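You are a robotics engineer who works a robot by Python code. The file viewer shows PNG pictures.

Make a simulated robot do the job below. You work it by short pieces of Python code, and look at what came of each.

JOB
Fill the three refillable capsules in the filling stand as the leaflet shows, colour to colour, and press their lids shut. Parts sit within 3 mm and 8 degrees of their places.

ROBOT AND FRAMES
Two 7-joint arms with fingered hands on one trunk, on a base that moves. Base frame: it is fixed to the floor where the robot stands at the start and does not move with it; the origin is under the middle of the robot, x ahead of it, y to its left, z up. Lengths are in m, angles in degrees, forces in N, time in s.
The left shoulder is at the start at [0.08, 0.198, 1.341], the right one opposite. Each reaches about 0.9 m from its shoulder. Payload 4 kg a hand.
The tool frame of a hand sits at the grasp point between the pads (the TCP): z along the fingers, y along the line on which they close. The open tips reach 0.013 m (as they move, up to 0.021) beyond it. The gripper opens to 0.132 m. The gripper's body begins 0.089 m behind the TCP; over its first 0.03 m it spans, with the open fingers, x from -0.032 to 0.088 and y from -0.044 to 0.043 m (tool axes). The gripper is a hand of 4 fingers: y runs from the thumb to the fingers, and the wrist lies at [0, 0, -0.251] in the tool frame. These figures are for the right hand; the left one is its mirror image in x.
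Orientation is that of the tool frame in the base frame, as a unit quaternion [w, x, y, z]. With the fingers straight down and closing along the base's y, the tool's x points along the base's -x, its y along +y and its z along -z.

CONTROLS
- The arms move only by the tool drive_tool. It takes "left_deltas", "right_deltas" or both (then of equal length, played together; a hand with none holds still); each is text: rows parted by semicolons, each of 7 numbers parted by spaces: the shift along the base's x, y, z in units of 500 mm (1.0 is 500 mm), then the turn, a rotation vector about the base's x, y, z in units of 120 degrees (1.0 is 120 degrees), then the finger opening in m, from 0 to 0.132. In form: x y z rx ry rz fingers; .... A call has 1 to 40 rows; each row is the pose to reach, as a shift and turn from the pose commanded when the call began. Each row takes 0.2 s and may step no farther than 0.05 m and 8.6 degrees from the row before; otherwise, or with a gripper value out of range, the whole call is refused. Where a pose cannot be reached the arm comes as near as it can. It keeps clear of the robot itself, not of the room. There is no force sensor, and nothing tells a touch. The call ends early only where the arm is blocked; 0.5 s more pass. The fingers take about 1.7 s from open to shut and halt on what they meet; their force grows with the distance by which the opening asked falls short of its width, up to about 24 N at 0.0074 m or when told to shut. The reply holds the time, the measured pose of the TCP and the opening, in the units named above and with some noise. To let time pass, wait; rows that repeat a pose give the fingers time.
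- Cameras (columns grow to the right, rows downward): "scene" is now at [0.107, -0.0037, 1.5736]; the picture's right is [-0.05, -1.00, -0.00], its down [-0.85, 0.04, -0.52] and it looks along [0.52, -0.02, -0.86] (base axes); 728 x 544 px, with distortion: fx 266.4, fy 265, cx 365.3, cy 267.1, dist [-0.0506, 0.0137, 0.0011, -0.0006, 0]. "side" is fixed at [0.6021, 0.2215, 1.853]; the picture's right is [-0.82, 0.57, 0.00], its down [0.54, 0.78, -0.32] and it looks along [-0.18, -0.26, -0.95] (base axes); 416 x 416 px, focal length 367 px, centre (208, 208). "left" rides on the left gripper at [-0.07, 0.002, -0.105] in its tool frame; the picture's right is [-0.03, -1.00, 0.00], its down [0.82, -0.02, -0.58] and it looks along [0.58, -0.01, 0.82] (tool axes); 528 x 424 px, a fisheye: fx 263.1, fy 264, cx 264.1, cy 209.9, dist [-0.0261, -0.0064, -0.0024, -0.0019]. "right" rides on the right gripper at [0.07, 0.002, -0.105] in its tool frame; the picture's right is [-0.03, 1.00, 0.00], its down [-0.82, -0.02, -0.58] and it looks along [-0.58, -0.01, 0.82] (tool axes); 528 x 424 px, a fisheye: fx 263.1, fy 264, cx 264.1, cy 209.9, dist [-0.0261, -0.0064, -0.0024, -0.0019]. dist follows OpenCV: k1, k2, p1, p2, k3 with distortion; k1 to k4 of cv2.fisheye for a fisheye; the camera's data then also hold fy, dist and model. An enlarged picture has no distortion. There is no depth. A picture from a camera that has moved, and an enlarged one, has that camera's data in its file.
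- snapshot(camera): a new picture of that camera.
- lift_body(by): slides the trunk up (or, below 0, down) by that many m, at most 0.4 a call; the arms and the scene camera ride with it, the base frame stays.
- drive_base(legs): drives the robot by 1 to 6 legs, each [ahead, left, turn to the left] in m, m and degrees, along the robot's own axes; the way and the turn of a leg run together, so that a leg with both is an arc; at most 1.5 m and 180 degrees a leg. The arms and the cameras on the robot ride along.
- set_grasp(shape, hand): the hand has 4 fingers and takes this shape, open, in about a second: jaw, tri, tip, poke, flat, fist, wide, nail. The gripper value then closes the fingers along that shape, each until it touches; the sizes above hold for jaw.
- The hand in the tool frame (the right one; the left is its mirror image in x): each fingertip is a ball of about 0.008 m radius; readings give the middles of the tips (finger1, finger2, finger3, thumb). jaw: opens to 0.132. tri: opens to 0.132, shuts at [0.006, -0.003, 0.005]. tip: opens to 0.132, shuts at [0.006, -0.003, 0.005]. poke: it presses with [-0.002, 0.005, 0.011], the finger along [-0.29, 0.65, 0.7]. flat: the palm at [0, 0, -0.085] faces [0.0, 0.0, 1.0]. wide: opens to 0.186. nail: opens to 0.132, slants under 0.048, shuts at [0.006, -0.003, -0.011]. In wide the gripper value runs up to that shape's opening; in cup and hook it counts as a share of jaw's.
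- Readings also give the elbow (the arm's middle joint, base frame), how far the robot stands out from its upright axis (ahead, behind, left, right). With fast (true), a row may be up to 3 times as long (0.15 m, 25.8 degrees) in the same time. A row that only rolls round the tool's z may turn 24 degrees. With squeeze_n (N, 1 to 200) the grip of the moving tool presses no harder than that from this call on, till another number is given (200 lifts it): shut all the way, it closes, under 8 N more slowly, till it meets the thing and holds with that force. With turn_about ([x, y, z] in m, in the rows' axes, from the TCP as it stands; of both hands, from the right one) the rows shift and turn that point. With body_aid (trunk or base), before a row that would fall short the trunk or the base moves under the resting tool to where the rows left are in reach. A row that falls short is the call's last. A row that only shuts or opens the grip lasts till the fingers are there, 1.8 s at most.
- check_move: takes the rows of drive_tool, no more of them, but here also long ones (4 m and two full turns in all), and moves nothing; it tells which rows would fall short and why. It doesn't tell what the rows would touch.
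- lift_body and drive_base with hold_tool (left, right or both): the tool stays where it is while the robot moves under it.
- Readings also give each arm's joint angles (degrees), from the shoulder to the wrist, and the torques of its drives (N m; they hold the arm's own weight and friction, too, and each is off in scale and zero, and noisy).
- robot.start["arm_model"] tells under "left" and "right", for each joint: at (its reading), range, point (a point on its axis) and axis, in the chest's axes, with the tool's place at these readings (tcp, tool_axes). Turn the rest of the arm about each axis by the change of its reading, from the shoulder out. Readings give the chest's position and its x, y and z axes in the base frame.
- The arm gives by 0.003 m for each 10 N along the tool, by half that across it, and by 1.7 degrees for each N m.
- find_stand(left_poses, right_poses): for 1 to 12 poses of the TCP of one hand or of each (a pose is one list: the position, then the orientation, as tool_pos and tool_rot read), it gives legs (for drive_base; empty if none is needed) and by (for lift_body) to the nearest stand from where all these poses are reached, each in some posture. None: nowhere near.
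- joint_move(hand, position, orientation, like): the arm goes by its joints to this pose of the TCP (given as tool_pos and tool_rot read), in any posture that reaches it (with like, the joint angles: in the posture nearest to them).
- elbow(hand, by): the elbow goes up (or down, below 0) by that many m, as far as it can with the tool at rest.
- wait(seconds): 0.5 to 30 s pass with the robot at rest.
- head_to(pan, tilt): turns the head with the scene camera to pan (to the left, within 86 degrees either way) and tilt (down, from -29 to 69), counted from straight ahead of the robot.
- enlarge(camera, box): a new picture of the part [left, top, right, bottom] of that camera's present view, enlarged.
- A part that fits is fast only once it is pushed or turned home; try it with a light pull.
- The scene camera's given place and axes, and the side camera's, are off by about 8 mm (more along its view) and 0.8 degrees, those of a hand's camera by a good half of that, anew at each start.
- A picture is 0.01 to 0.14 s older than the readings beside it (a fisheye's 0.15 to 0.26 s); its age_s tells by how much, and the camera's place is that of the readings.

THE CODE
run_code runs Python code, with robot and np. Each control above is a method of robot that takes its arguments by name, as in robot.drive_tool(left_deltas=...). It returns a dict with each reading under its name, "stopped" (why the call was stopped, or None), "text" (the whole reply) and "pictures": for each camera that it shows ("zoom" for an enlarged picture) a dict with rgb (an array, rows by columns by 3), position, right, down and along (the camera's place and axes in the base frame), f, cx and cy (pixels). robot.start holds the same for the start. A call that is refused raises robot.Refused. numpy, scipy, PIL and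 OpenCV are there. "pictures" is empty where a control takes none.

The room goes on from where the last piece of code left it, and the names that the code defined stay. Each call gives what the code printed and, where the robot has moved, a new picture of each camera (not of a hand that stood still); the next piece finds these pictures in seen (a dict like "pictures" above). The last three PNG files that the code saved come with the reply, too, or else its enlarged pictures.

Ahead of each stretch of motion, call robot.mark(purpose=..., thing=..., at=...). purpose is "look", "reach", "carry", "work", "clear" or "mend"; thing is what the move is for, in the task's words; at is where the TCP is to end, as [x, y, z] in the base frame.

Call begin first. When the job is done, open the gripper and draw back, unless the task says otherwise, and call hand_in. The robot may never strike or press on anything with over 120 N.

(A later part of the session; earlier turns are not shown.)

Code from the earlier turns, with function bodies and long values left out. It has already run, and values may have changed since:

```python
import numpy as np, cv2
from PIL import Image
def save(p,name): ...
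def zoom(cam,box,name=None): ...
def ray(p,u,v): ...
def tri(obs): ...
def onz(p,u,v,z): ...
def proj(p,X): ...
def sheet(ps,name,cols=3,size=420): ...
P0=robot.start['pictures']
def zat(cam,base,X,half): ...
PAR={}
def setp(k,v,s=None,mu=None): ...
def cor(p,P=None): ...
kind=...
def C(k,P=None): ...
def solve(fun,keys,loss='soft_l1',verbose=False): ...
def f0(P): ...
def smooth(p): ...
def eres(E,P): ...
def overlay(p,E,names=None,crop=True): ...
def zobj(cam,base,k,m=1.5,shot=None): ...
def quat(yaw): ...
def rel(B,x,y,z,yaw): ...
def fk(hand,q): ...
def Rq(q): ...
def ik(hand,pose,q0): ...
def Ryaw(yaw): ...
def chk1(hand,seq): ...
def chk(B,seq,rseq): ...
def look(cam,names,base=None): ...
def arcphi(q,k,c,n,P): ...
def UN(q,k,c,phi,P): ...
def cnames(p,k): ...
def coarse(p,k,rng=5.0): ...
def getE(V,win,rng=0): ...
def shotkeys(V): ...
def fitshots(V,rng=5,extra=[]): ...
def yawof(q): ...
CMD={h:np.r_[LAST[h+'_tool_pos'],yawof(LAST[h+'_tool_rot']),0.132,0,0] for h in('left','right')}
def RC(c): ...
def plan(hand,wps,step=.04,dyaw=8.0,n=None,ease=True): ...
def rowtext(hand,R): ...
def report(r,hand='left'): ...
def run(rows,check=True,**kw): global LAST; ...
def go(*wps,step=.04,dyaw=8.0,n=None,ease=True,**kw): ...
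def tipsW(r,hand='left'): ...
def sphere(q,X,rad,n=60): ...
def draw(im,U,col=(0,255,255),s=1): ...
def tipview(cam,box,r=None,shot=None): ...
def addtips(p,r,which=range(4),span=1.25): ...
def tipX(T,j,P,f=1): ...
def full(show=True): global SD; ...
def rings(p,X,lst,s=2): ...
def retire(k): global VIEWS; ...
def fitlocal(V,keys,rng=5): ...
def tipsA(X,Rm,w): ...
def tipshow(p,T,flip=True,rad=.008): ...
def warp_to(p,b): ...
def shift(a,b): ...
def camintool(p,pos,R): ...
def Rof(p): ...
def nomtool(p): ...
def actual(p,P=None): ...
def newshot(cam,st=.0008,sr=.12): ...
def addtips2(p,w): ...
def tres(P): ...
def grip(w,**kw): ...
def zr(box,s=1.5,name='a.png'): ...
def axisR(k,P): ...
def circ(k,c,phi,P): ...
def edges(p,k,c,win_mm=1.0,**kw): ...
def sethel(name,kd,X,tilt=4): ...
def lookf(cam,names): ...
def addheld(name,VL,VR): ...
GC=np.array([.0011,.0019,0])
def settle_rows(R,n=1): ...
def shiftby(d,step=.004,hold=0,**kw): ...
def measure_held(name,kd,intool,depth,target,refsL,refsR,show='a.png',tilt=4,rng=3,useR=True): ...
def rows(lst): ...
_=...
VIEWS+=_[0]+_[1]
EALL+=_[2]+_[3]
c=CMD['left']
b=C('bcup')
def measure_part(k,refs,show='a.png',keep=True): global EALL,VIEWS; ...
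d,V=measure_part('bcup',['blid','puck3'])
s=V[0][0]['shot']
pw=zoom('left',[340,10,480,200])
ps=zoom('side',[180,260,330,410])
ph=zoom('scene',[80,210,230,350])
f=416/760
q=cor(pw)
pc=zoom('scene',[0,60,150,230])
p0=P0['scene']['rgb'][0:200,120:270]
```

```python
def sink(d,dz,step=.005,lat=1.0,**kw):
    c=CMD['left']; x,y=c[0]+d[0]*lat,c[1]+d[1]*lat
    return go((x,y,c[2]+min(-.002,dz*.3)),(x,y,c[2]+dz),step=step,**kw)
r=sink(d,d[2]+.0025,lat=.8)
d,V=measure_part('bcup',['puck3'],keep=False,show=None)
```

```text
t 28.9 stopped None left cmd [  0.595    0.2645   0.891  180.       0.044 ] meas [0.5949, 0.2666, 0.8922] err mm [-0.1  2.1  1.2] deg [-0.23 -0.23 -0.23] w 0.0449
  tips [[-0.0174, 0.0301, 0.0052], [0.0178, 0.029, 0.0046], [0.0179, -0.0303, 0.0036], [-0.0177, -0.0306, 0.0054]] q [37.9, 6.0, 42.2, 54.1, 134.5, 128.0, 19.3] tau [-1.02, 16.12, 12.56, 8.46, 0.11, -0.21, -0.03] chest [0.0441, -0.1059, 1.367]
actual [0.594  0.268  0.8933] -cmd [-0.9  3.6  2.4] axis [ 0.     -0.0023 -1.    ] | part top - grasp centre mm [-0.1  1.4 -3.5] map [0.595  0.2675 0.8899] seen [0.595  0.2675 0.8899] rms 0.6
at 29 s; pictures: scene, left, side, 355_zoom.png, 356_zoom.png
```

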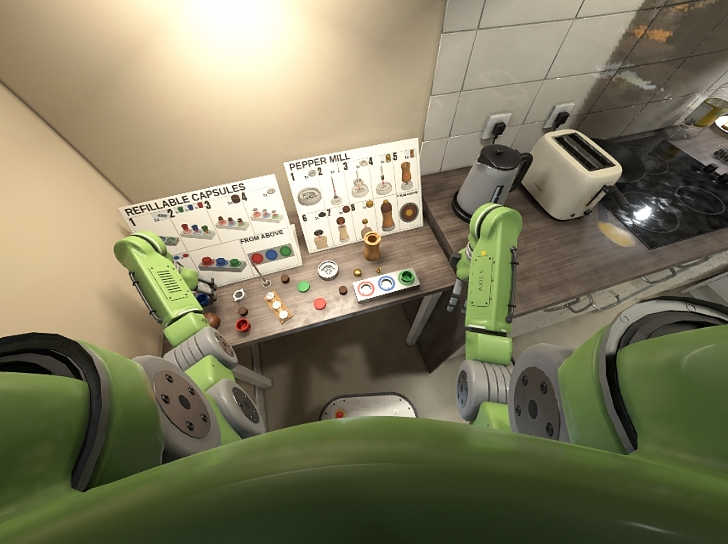

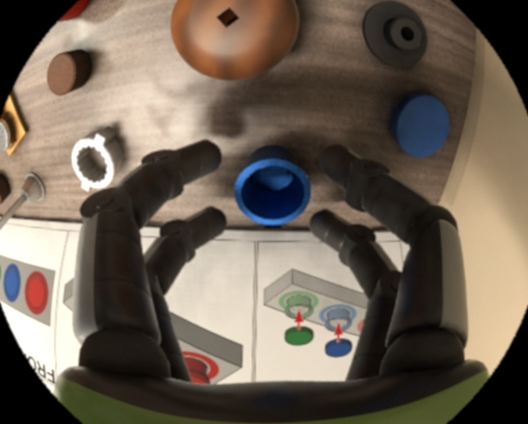

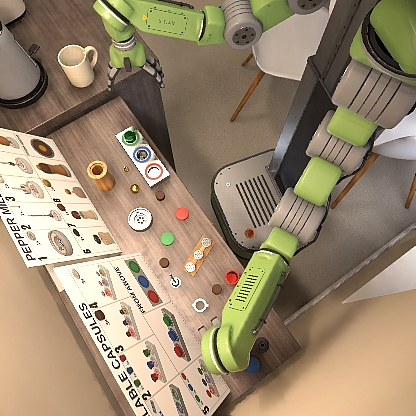

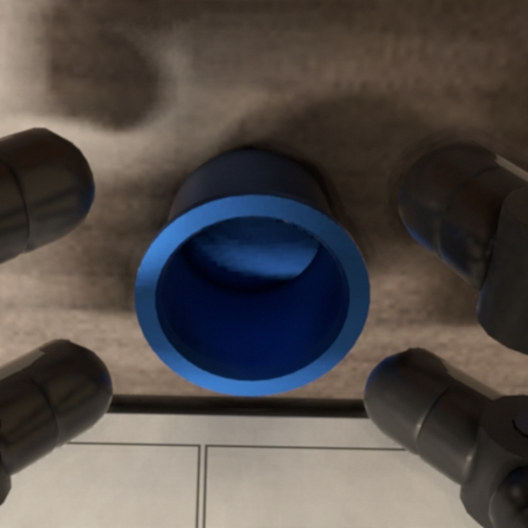

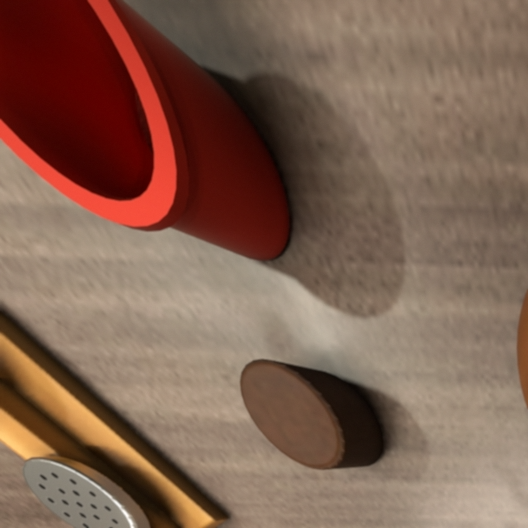

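```python
r=run({'left':rows([(0,0,-.0007,.03),(0,0,-.0007,.018),(0,0,-.0007,.018)])},squeeze_n=6)
p=zoom('left',[200,120,340,260]); save(p,'a.png')
```

```text
t 31.0 stopped None left cmd [  0.595    0.2645   0.8903 180.       0.018 ] meas [0.5947, 0.266, 0.8905] err mm [-0.3  1.5  0.2] deg [-0.23 -0.23 -0.23] w 0.0174
  tips [[-0.0176, 0.0139, 0.0033], [0.0183, 0.0149, 0.0043], [0.0177, -0.0137, 0.0039], [-0.0189, -0.0147, 0.0039]] q [37.9, 5.9, 42.1, 54.2, 134.6, 127.8, 19.4] tau [-1.28, 16.05, 12.96, 8.35, 0.05, -0.19, 0.01] chest [0.0441, -0.1059, 1.367]
at 31 s; pictures: scene, left, side, a.png
```

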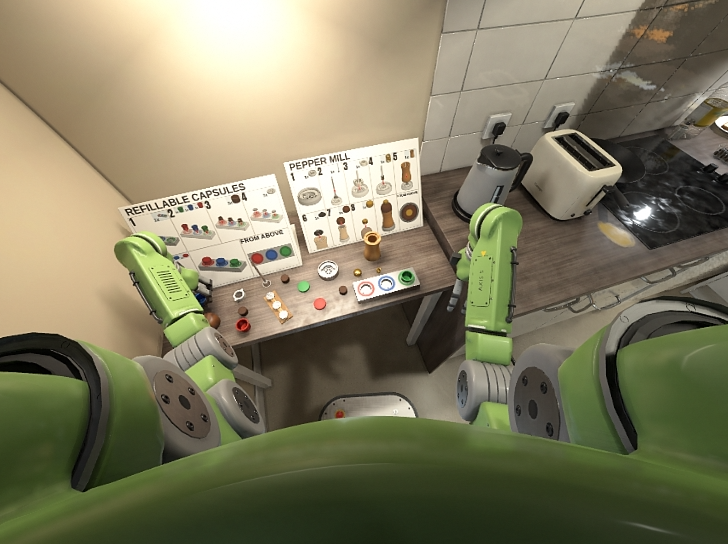

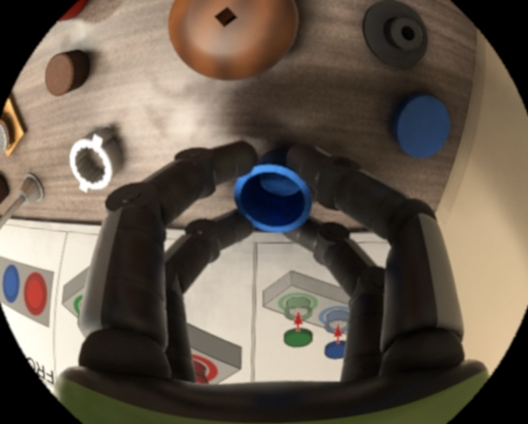

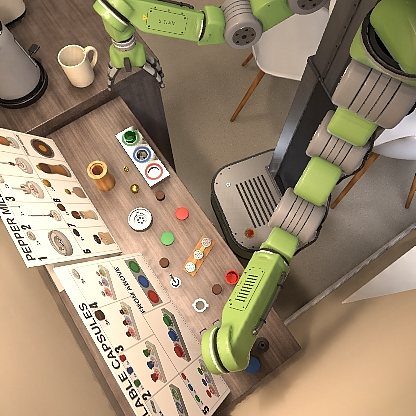

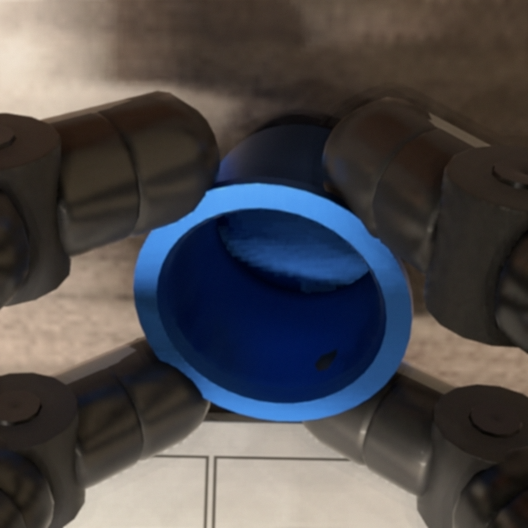

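```python
retire('bcup')
d,it,_=measure_held('heldb','cup',[.001,.003,-.002],.028,C('bcup_0'),['puck3','blid'],[],rng=4,tilt=10)
p=_[4][0][0]; q=cor(p); im=overlay(p,_[5],crop=False); t=np.linspace(0,2*np.pi,90); A=axisR('heldb',PAR)
draw(im,proj(q,C('heldb')+np.stack([.0135*np.cos(t),.0135*np.sin(t),t*0-.026],1)@A.T),(255,255,0),2); Image.fromarray(im).save('a.png')
```

```text
actual [0.5944 0.2683 0.8919] -cmd [-0.6  3.8  1.6] axis [ 0.0006 -0.0015 -1.    ] | held top [0.5955 0.2673 0.8941] tilt [11.9  1. ] in tool [ 1.1  1.  -2.2] | bottom-target mm [ -0.    5.5 -23.2] n [21, 48] rms 0.58
at 31 s; pictures: a.png
```

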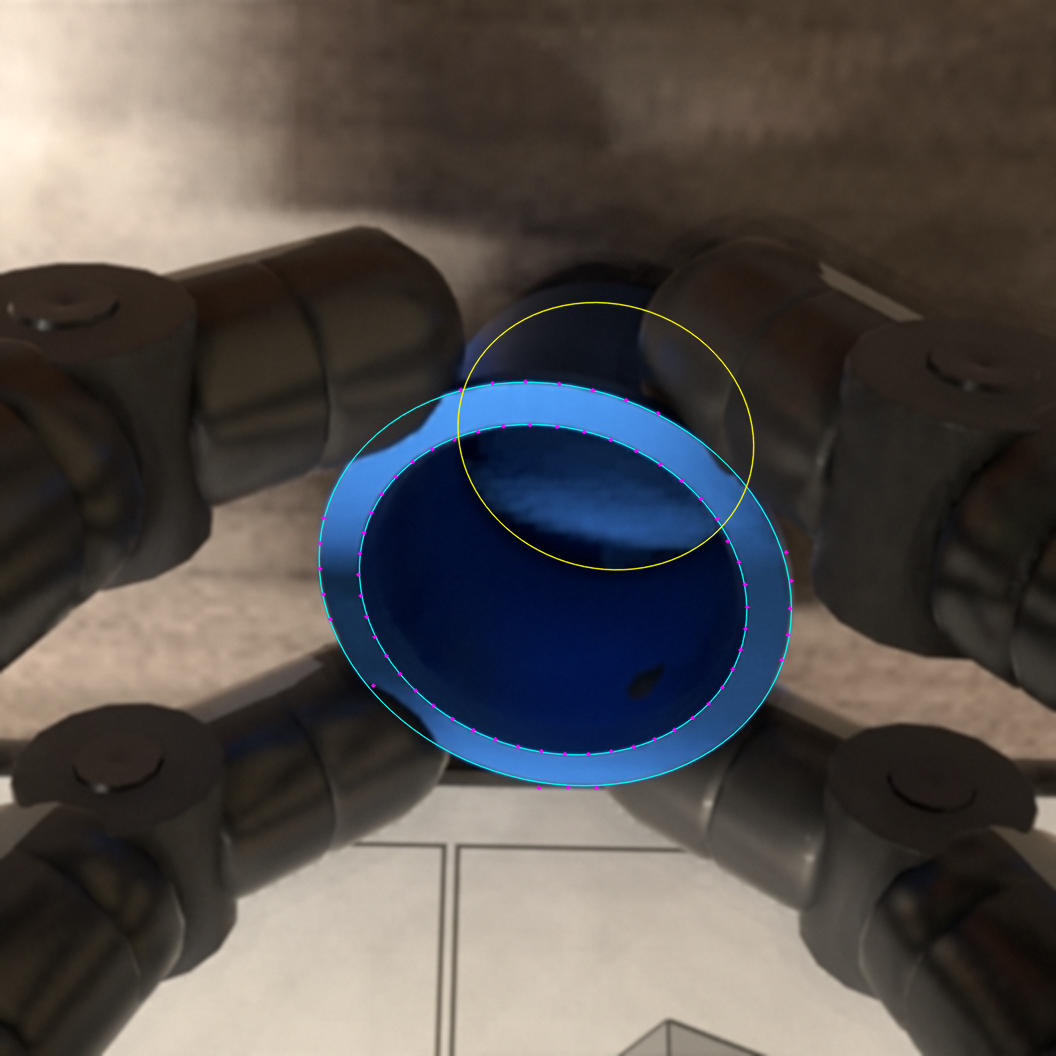

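```python
c=CMD['left']; robot.mark(purpose='carry',thing='blue capsule',at=[float(C('bluehole')[0]),float(C('bluehole')[1]),.903])
r=run({'left':rows([(0,0,.002,0),(0,0,.005,0),(0,0,.009,0),(0,0,.014,0),(0,0,.02,0)])},squeeze_n=8)
d,it,_=measure_held('heldb','cup',[.001,.002,-.006],.028,C('bcup_0'),['puck3','blid'],[],rng=4,tilt=10)
```

```text
t 32.5 stopped None left cmd [  0.595    0.2645   0.9103 180.       0.    ] meas [0.5943, 0.2663, 0.9114] err mm [-0.7  1.8  1.1] deg [-0.23 -0.23 -0.11] w 0.0145
  tips [[-0.0185, 0.0107, 0.0046], [0.018, 0.0103, 0.0028], [0.0182, -0.0108, 0.0039], [-0.019, -0.0114, 0.0032]] q [37.9, 5.1, 45.5, 54.2, 131.7, 132.2, 16.6] tau [-1.33, 16.53, 12.78, 8.34, -0.02, -0.11, -0.05] chest [0.044, -0.1059, 1.367]
actual [0.5953 0.2683 0.9116] -cmd [0.3 3.8 1.4] axis [-0.0008  0.0011 -1.    ] | held top [0.5963 0.2661 0.918 ] tilt [2.1 1.1] in tool [ 1.   2.2 -6.3] | bottom-target mm [ 0.7 -0.4  0.1] n [24, 48] rms 0.53
at 33 s; pictures: scene, left, side, a.png
```

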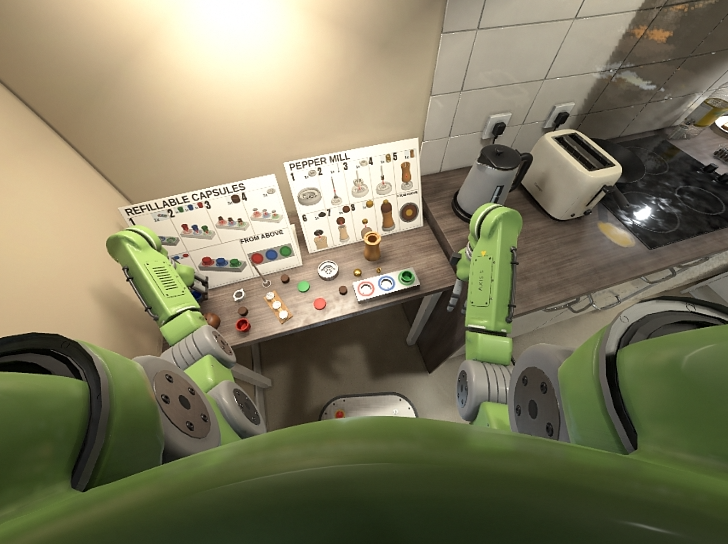

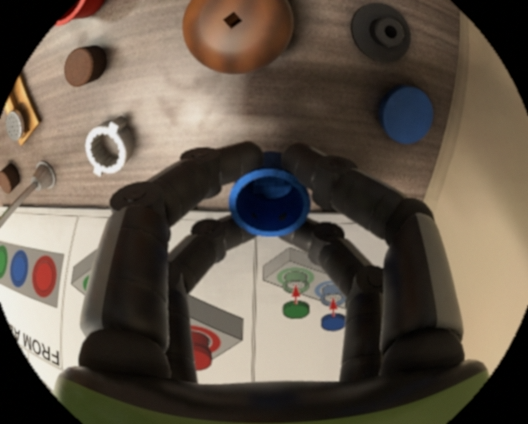

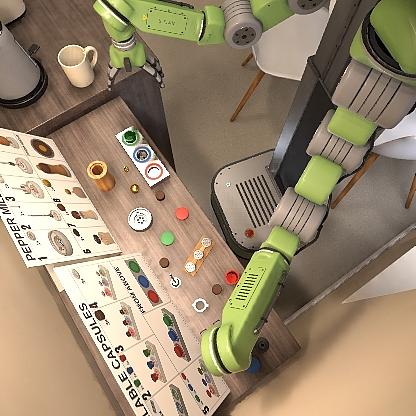

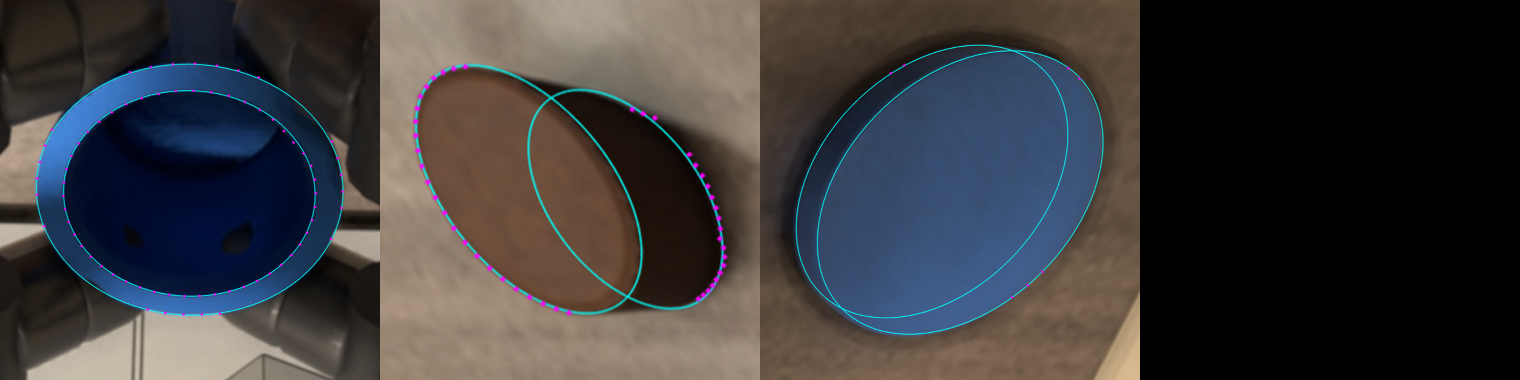

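```python
h=C('bluehole'); c=CMD['left']; hx,hy=h[0]+.0045,h[1]-.001
r=run({'left':settle_rows(plan('left',[(c[0]-.004,c[1]-.008,.945,180),(.51,.12,.958,180),(.495,-.1,.958,166),(hx,hy+.01,.945,152),(hx,hy,.916,152)],step=.042),1)})
d,it,_=measure_held('heldb','cup',[.001,.002,-.007],.028,h,['redhole','bluehole'],['greenhole','bluehole','redhole'],rng=3)
```

```text
t 37.2 stopped None left cmd [  0.4869  -0.2928   0.916  152.       0.    ] meas [0.4877, -0.2901, 0.9182] err mm [0.8 2.7 2.2] deg [0.03 0.11 0.23] w 0.0136
  tips [[-0.0184, 0.0101, 0.0025], [0.0188, 0.0107, 0.0023], [0.0174, -0.0094, 0.0034], [-0.0191, -0.0109, 0.0033]] q [-34.8, 13.8, 29.4, 65.6, 126.3, 139.7, 56.3] tau [-0.96, 16.9, 12.67, 8.44, 0.11, -0.17, -0.03] chest [0.0414, -0.1082, 1.3664]
actual [ 0.4863 -0.29    0.9184] -cmd [-0.6  2.8  2.4] axis [-0.0029  0.0016 -1.    ] | held top [ 0.4863 -0.2922  0.9255] tilt [2.2 0.8] in tool [ 1.   2.  -7.1] | bottom-target mm [3.5 0.7 9.5] n [22, 48, 16, 22, 6] rms 0.54
at 37 s; pictures: scene, left, side, a.png
```

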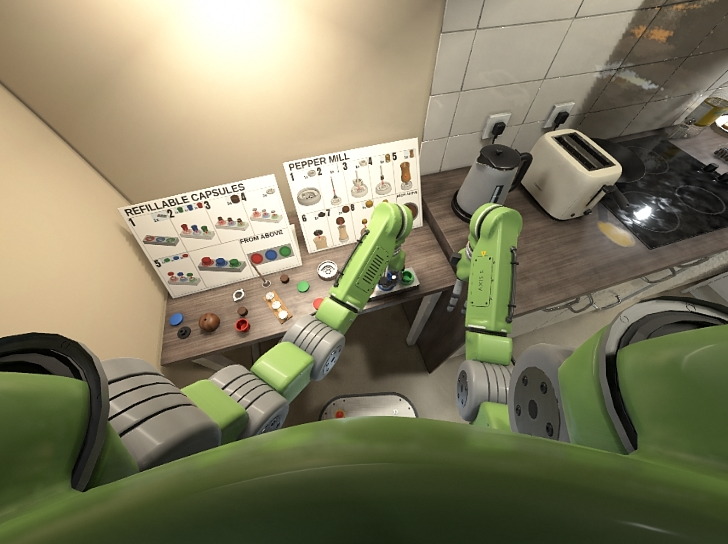

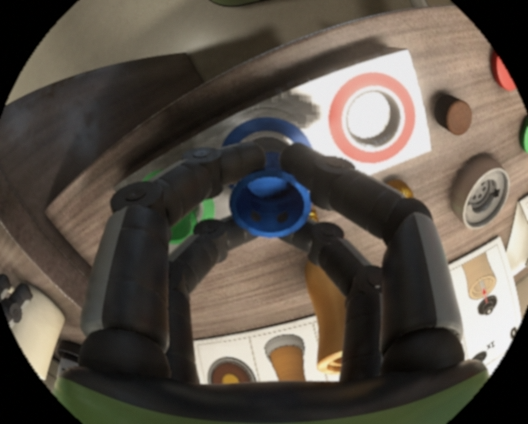

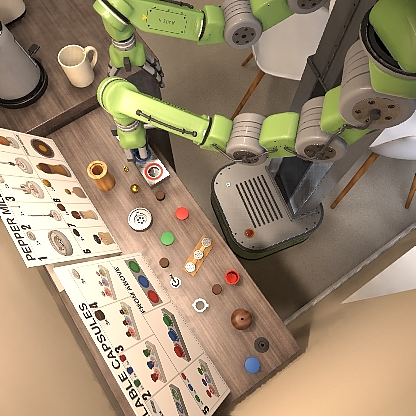

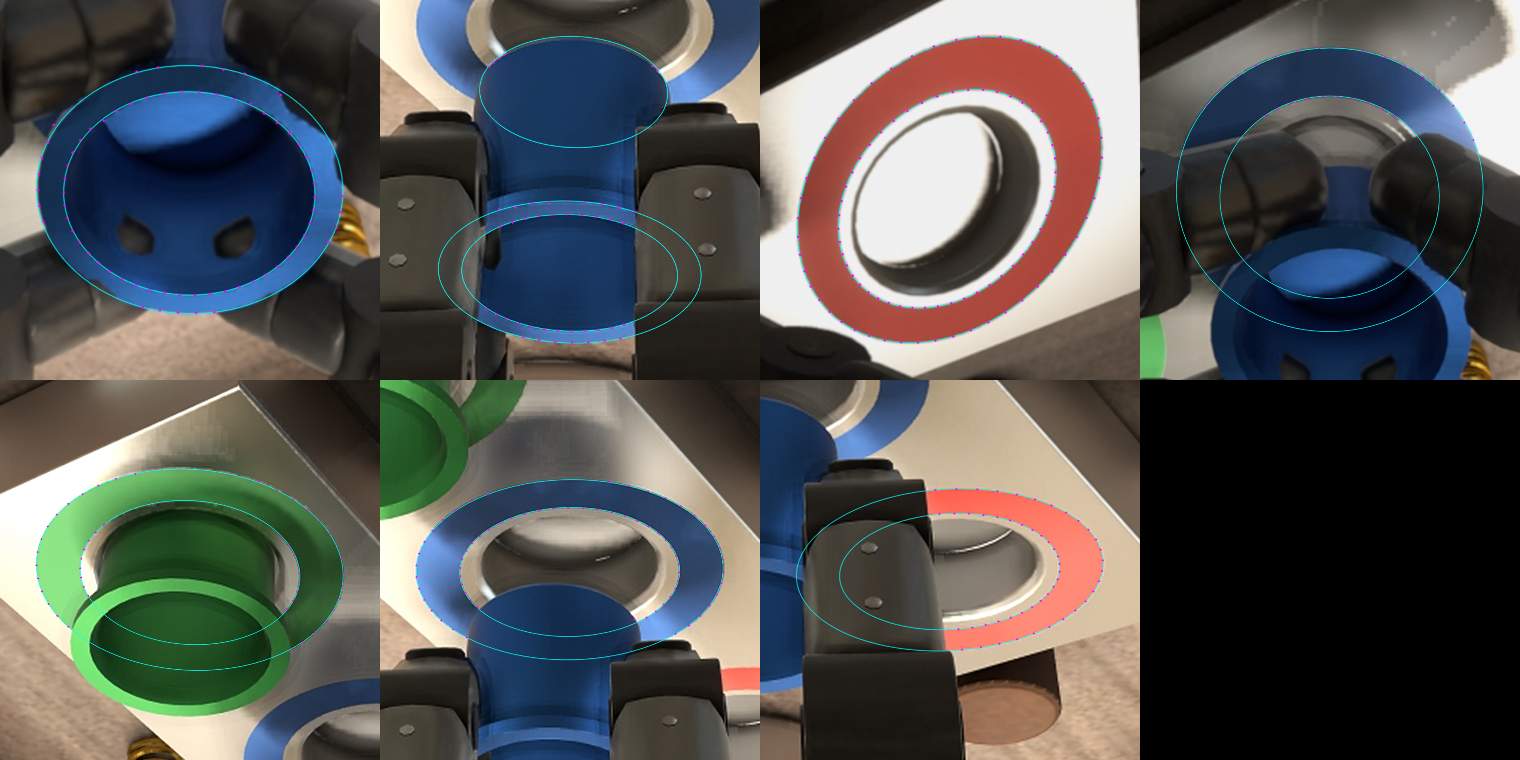

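```python
VIEWS+=_[0]+_[1]; EALL+=_[2]+_[3]
def lower(d,dz,pre,step=.004,gain=.85):
    # sideways by -d while sinking by pre, then straight down to dz in all
    c=CMD['left']; x,y=c[0]-d[0]*gain,c[1]-d[1]*gain
    return go((x,y,c[2]-pre),(x,y,c[2]-dz),step=step)
r=lower([.0037,.0003],.0155,.004,step=.003)
d,it,_=measure_held('heldb','cup',[.001,.002,-.0075],.028,h,['redhole'],['greenhole','bluehole','redhole'],rng=3,show=None)
a=zr([205,260,315,360],name='b.png')
```

```text
t 38.9 stopped None left cmd [  0.4838  -0.2931   0.9005 152.       0.    ] meas [0.4843, -0.293, 0.9016] err mm [0.5 0.1 1.1] deg [0.03 0.11 0.23] w 0.0134
  tips [[-0.0184, 0.0101, 0.0025], [0.0188, 0.0107, 0.0023], [0.0184, -0.0099, 0.0045], [-0.0191, -0.0109, 0.0033]] q [-35.3, 14.0, 26.8, 66.2, 128.9, 136.2, 59.4] tau [-0.77, 16.4, 12.13, 8.48, 0.06, -0.13, 0.01] chest [0.0418, -0.1085, 1.3664]
actual [ 0.4821 -0.2897  0.9041] -cmd [-1.7  3.3  3.6] axis [-0.0058  0.0009 -1.    ] | held top [ 0.482  -0.2918  0.9114] tilt [1.2 1. ] in tool [ 0.9  1.9 -7.3] | bottom-target mm [-0.9  0.6 -4.6] n [20, 47, 17, 24, 3] rms 0.64
at 39 s; pictures: scene, left, side, b.png
```

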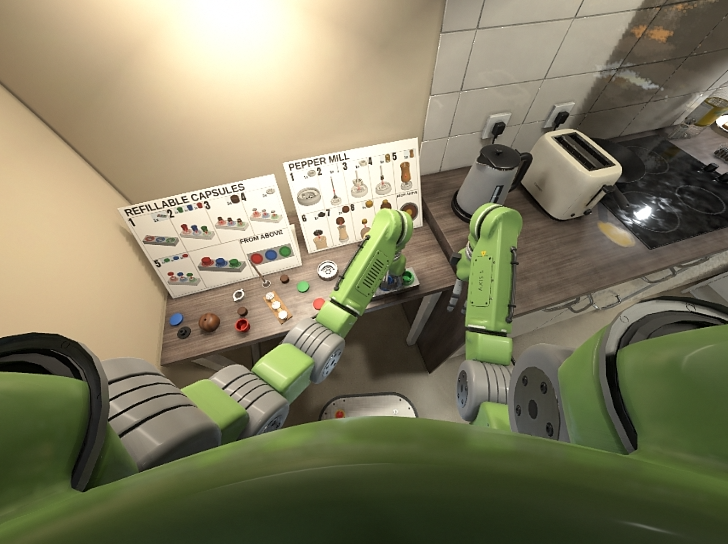

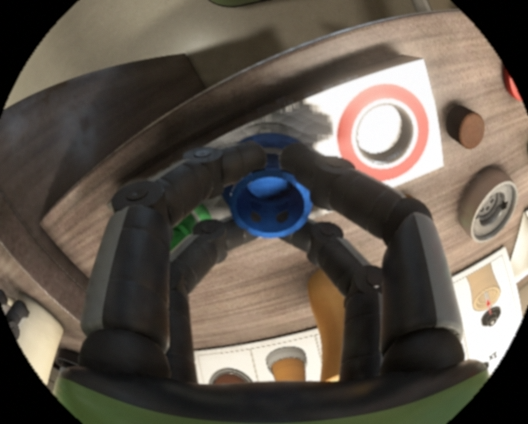

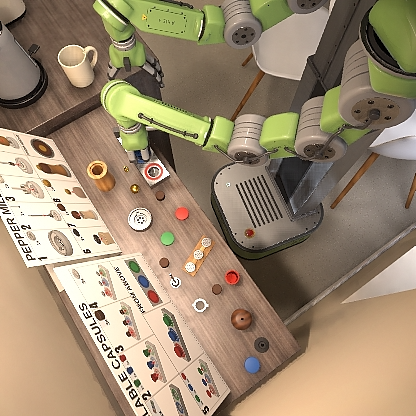

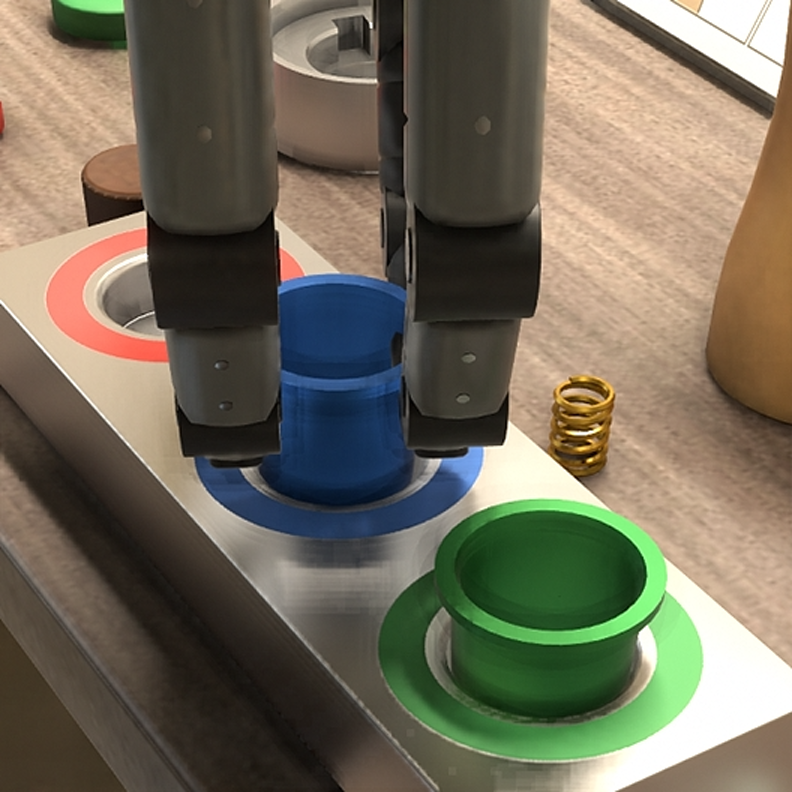

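```python
c=CMD['left']; robot.mark(purpose='clear',thing='blue capsule',at=[float(c[0]),float(c[1]),float(c[2]+.025)])
r=run({'left':rows([(0,0,.0005,.017),(0,0,.0015,.022),(0,0,.003,.028),(0,0,.005,.032),(0,0,.009,.032),(0,0,.014,.032),(0,0,.02,.032),(0,0,.027,.036)])})
VL=lookf('left',['redhole','bluehole']); VR=lookf('right',['greenhole','bluehole','redhole'])
def seated(name,hole,VL,VR,z=.9038,kd='cup'):
    hk=sethel(name,kd,[*C(hole)[:2],z]); VH=addheld(name,VL,VR)
    for p,k in VH: p['norb']=True
    EH=fitlocal(VH,hk,3); print(name,'top - hole',np.round((C(name)-C(hole))*1000,1),'tilt',np.round(np.degrees([PAR[name+'.tx'],PAR[name+'.ty']]),1)); return VH,EH
fitlocal(VL,shotkeys(VL),3); fitlocal(VR,shotkeys(VR),3); VH,EH=seated('heldb','bluehole',VL,VR); sheet([overlay(p,EH) for p,k in VH],'a.png',2,450)
```

```text
t 40.9 stopped None left cmd [  0.4838  -0.2931   0.9275 152.       0.036 ] meas [0.4838, -0.2921, 0.9287] err mm [0.  1.  1.2] deg [-0.   -0.    0.23] w 0.035
  tips [[-0.0178, 0.0259, 0.0049], [0.0182, 0.0258, 0.0059], [0.0183, -0.0248, 0.0051], [-0.019, -0.0258, 0.0053]] q [-35.2, 12.7, 32.0, 65.9, 123.7, 143.2, 54.1] tau [-0.78, 17.05, 12.04, 8.01, 0.02, -0.1, 0.0] chest [0.0414, -0.1083, 1.3664]
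heldb top - hole [-0.   0.5 15.7] tilt [0.2 0.5]
at 41 s; pictures: scene, left, side, a.png
```

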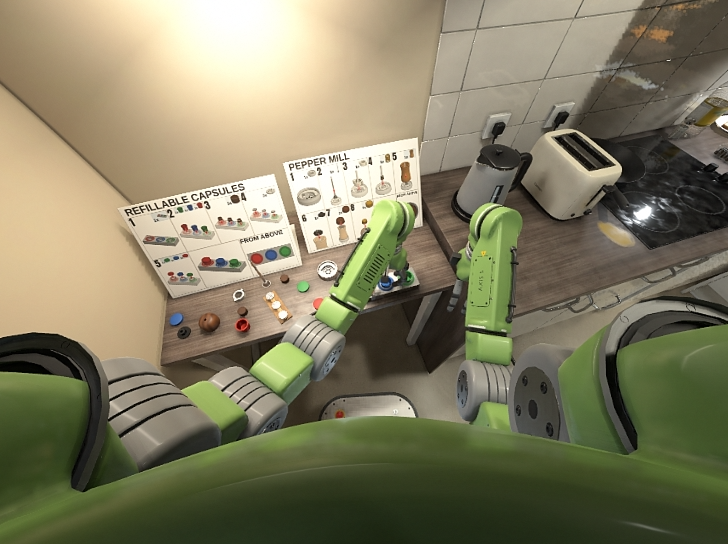

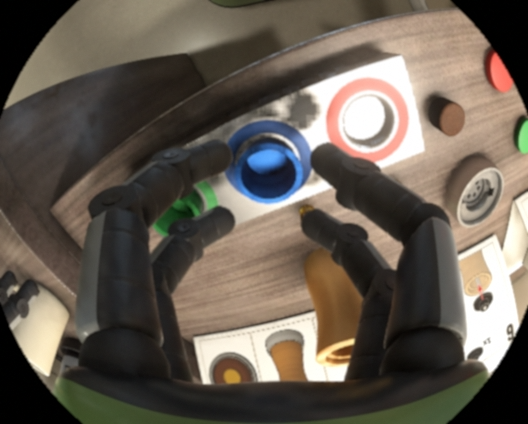

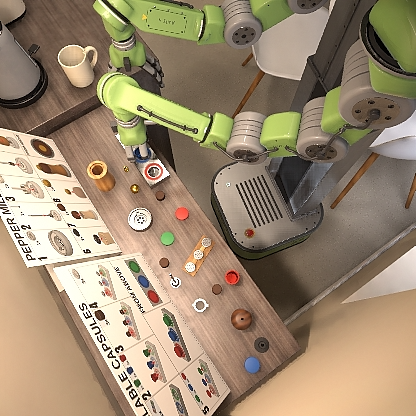

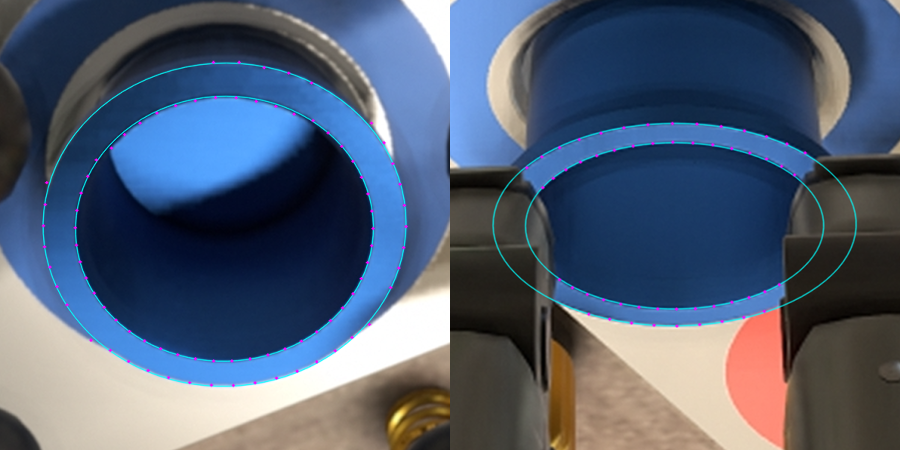

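```python
kind['bseat']='cup'; PAR['bseat.x'],PAR['bseat.y'],PAR['bseat.z']=C('heldb')
c=CMD['left']; b=C('rcup')
robot.mark(purpose='reach',thing='red capsule',at=[float(b[0]),float(b[1]),.887])
r=go((.485,-.25,.946,155,.044),(.485,-.05,.948,170),(b[0]+.001,b[1]-.014,.94,180),(b[0],b[1]-.002,.921,180),step=.042)
d,V=measure_part('rcup',['puck3','sv3'])
```

```text
t 44.6 stopped None left cmd [  0.4748   0.1468   0.921  180.       0.044 ] meas [0.4752, 0.1485, 0.9226] err mm [0.4 1.7 1.6] deg [-0.11  0.23  0.23] w 0.043
  tips [[-0.0183, 0.0301, 0.0045], [0.018, 0.0302, 0.0057], [0.018, -0.0299, 0.0064], [-0.0189, -0.0298, 0.0055]] q [27.7, -28.8, 55.8, 86.5, 117.9, 150.3, 13.5] tau [-1.37, 7.58, 10.95, 8.33, 0.1, -0.24, 0.01] chest [0.0425, -0.1068, 1.3655]
actual [0.4748 0.1525 0.9242] -cmd [0.  5.6 3.2] axis [ 0.0013 -0.0024 -1.    ] | part top - grasp centre mm [ -1.1  -1.7 -34.4] map [0.4748 0.1488 0.8899] seen [0.4748 0.1488 0.8899] rms 0.56
at 45 s; pictures: scene, left, side, a.png
```

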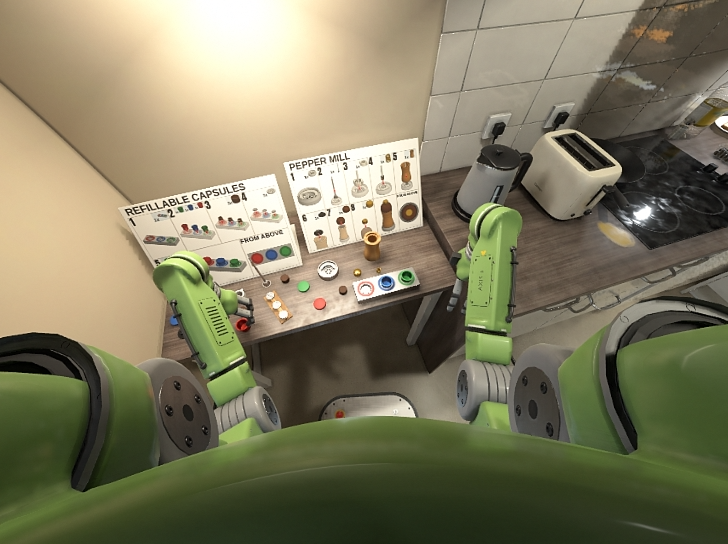

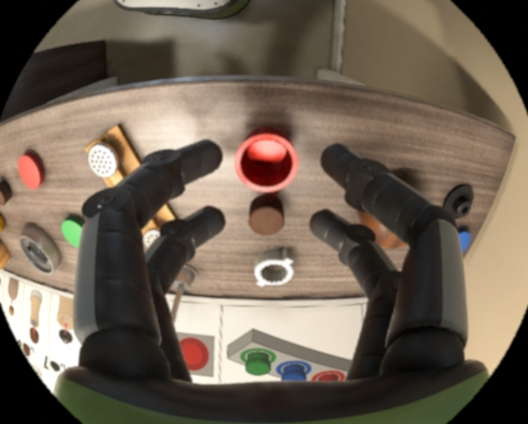

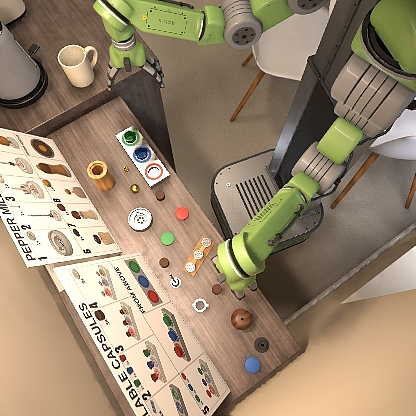

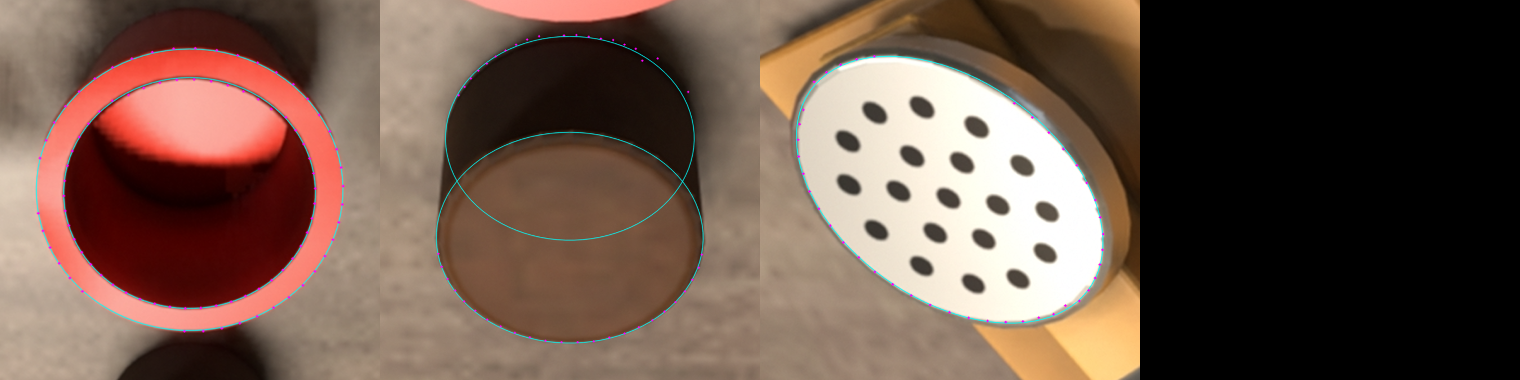

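```python
r=sink(d,d[2]-.0025,lat=.6,step=.006)
r=grip(0,squeeze_n=8)
retire('rcup'); h=C('redhole')
robot.mark(purpose='carry',thing='red capsule',at=[float(h[0]),float(h[1]),.903])
p=zoom('left',[200,120,340,260]); save(p,'a.png')
```

```text
t 46.7 stopped None left cmd [  0.4741   0.1458   0.8841 180.       0.044 ] meas [0.4739, 0.1462, 0.8847] err mm [-0.2  0.4  0.6] deg [-0.11  0.23  0.23] w 0.043
  tips [[-0.0183, 0.0301, 0.0045], [0.018, 0.0302, 0.0057], [0.018, -0.0299, 0.0064], [-0.0189, -0.0298, 0.0055]] q [27.6, -25.3, 45.7, 89.0, 125.2, 141.3, 20.7] tau [-1.6, 7.53, 10.24, 8.57, 0.15, -0.25, 0.01] chest [0.0424, -0.1069, 1.3655]
t 48.4 stopped None left cmd [  0.4741   0.1458   0.8841 180.       0.    ] meas [0.4738, 0.1462, 0.8847] err mm [-0.3  0.4  0.6] deg [-0.11  0.23  0.23] w 0.0073
  tips [[-0.0179, 0.0119, 0.0053], [0.0176, 0.0094, 0.0047], [0.0176, -0.0086, 0.0052], [-0.0186, -0.0121, 0.0051]] q [27.6, -25.3, 45.7, 89.0, 125.2, 141.2, 20.8] tau [-1.45, 7.92, 10.34, 8.17, 0.07, -0.18, 0.02] chest [0.0424, -0.1069, 1.3655]
at 48 s; pictures: scene, left, side, a.png
```

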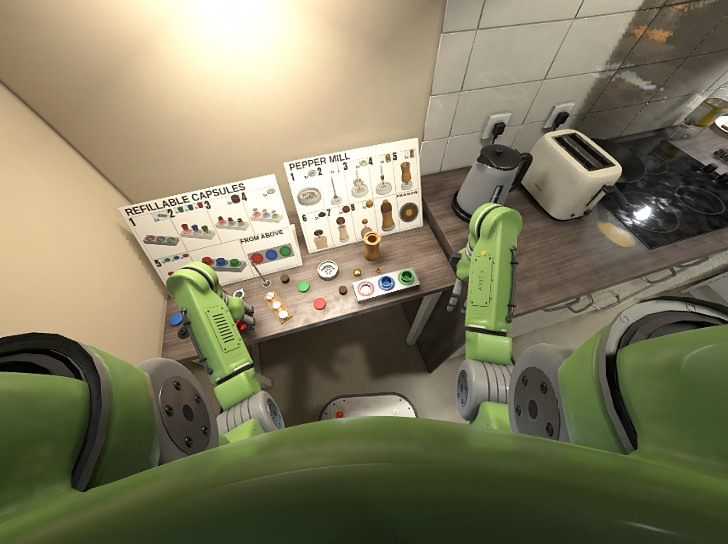

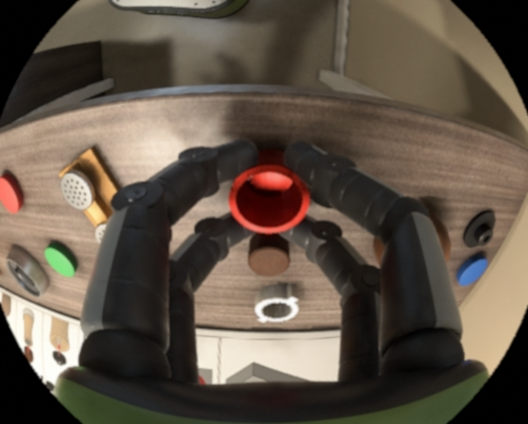

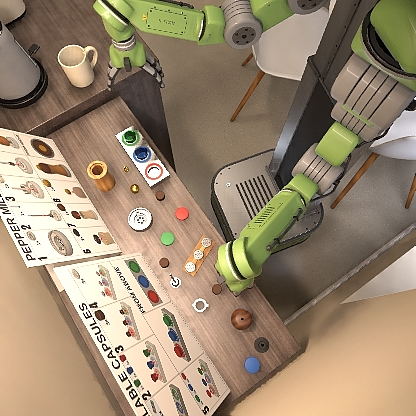

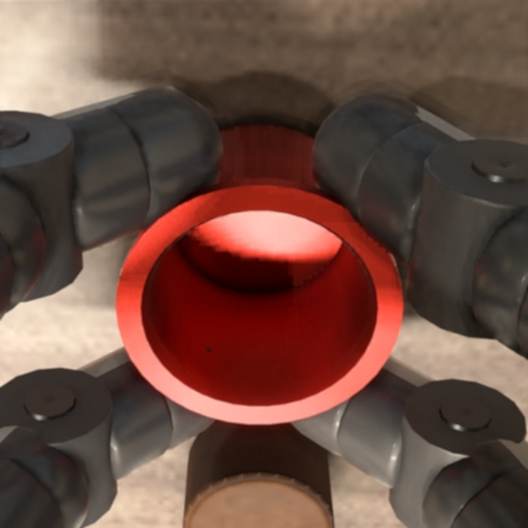

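```python
c=CMD['left']; hx,hy=h[0]+.0022,h[1]-.001
r=run({'left':settle_rows(plan('left',[(c[0],c[1]-.001,.91,180),(.478,.10,.943,178),(.485,-.08,.946,166),(hx,hy+.01,.94,158),(hx,hy,.916,158)],step=.04),1)})
d,it,_=measure_held('heldr','cup',[.001,.002,-.006],.028,h,['redhole','puck1','rlid'],['greenhole','bluehole','redhole'],rng=3)
```

```text
t 52.1 stopped None left cmd [  0.4849  -0.2268   0.916  158.       0.    ] meas [0.4866, -0.2262, 0.916] err mm [1.7 0.6 0. ] deg [-0.  -0.   0.1] w 0.0056
  tips [[-0.0185, 0.0108, 0.0043], [0.0183, 0.007, 0.0044], [0.0176, -0.0071, 0.004], [-0.0186, -0.0099, 0.0049]] q [-29.3, 4.5, 30.7, 77.8, 119.3, 148.5, 49.8] tau [-0.98, 14.27, 11.73, 7.98, 0.08, -0.12, -0.05] chest [0.0435, -0.1093, 1.3656]
actual [ 0.4843 -0.2237  0.9168] -cmd [-0.6  3.1  0.8] axis [-0.0032  0.0027 -1.    ] | held top [ 0.4836 -0.2254  0.9244] tilt [2.2 0.3] in tool [-0.1  1.8 -7.7] | bottom-target mm [0.8 1.5 8.4] n [30, 45, 19, 23, 15] rms 1.31
at 52 s; pictures: scene, left, side, a.png
```

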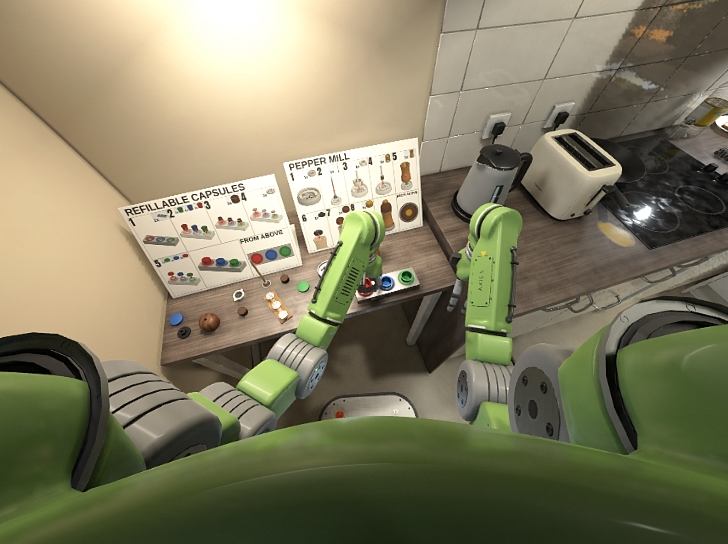

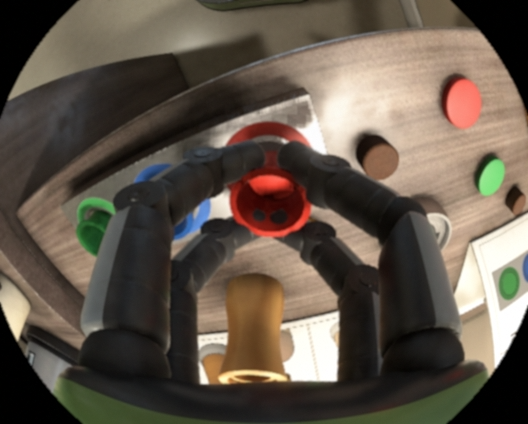

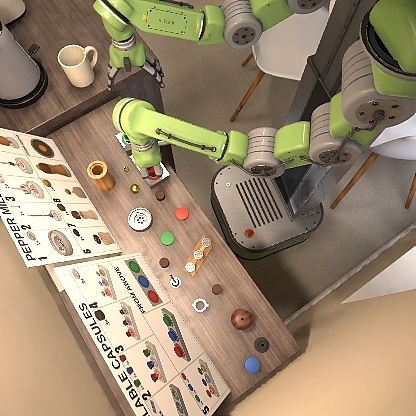

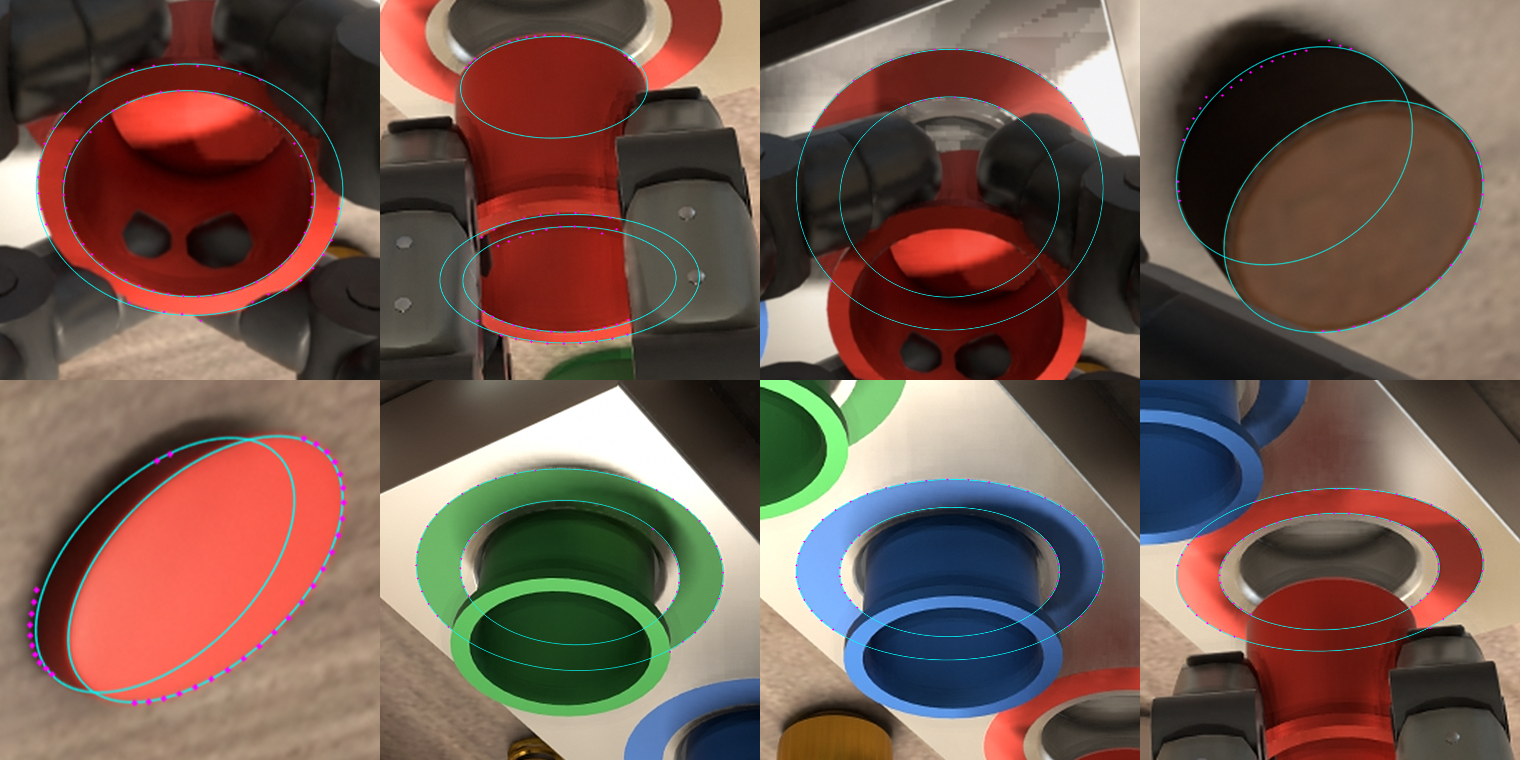

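```python
r=lower([.0008,.0012],.0128,.004,step=.003)
d,it,_=measure_held('heldr','cup',[0,.002,-.0077],.028,h,['redhole','puck1','rlid'],['greenhole','bluehole','redhole'],rng=3,show=None)
a=zr([240,280,340,365],name='b.png')
```

```text
t 53.7 stopped None left cmd [  0.4842  -0.2278   0.9032 158.       0.    ] meas [0.4849, -0.2268, 0.9048] err mm [0.7 1.  1.6] deg [-0.   -0.    0.21] w 0.0064
  tips [[-0.0181, 0.0105, 0.0037], [0.0183, 0.007, 0.0044], [0.0176, -0.0071, 0.004], [-0.0185, -0.0091, 0.0035]] q [-29.5, 5.1, 28.1, 78.5, 121.9, 145.4, 52.5] tau [-0.9, 13.69, 10.22, 7.34, -0.1, -0.24, 0.01] chest [0.0434, -0.1096, 1.3657]
actual [ 0.4829 -0.2236  0.905 ] -cmd [-1.3  4.2  1.8] axis [ 0.0679 -0.0277 -0.9973] | held top [ 0.4812 -0.225   0.9134] tilt [-0.5 -1.6] in tool [-0.5  1.9 -8.4] | bottom-target mm [-0.7  0.6 -2.6] n [26, 44, 15, 15, 18] rms 1.78
at 54 s; pictures: scene, left, side, b.png
```

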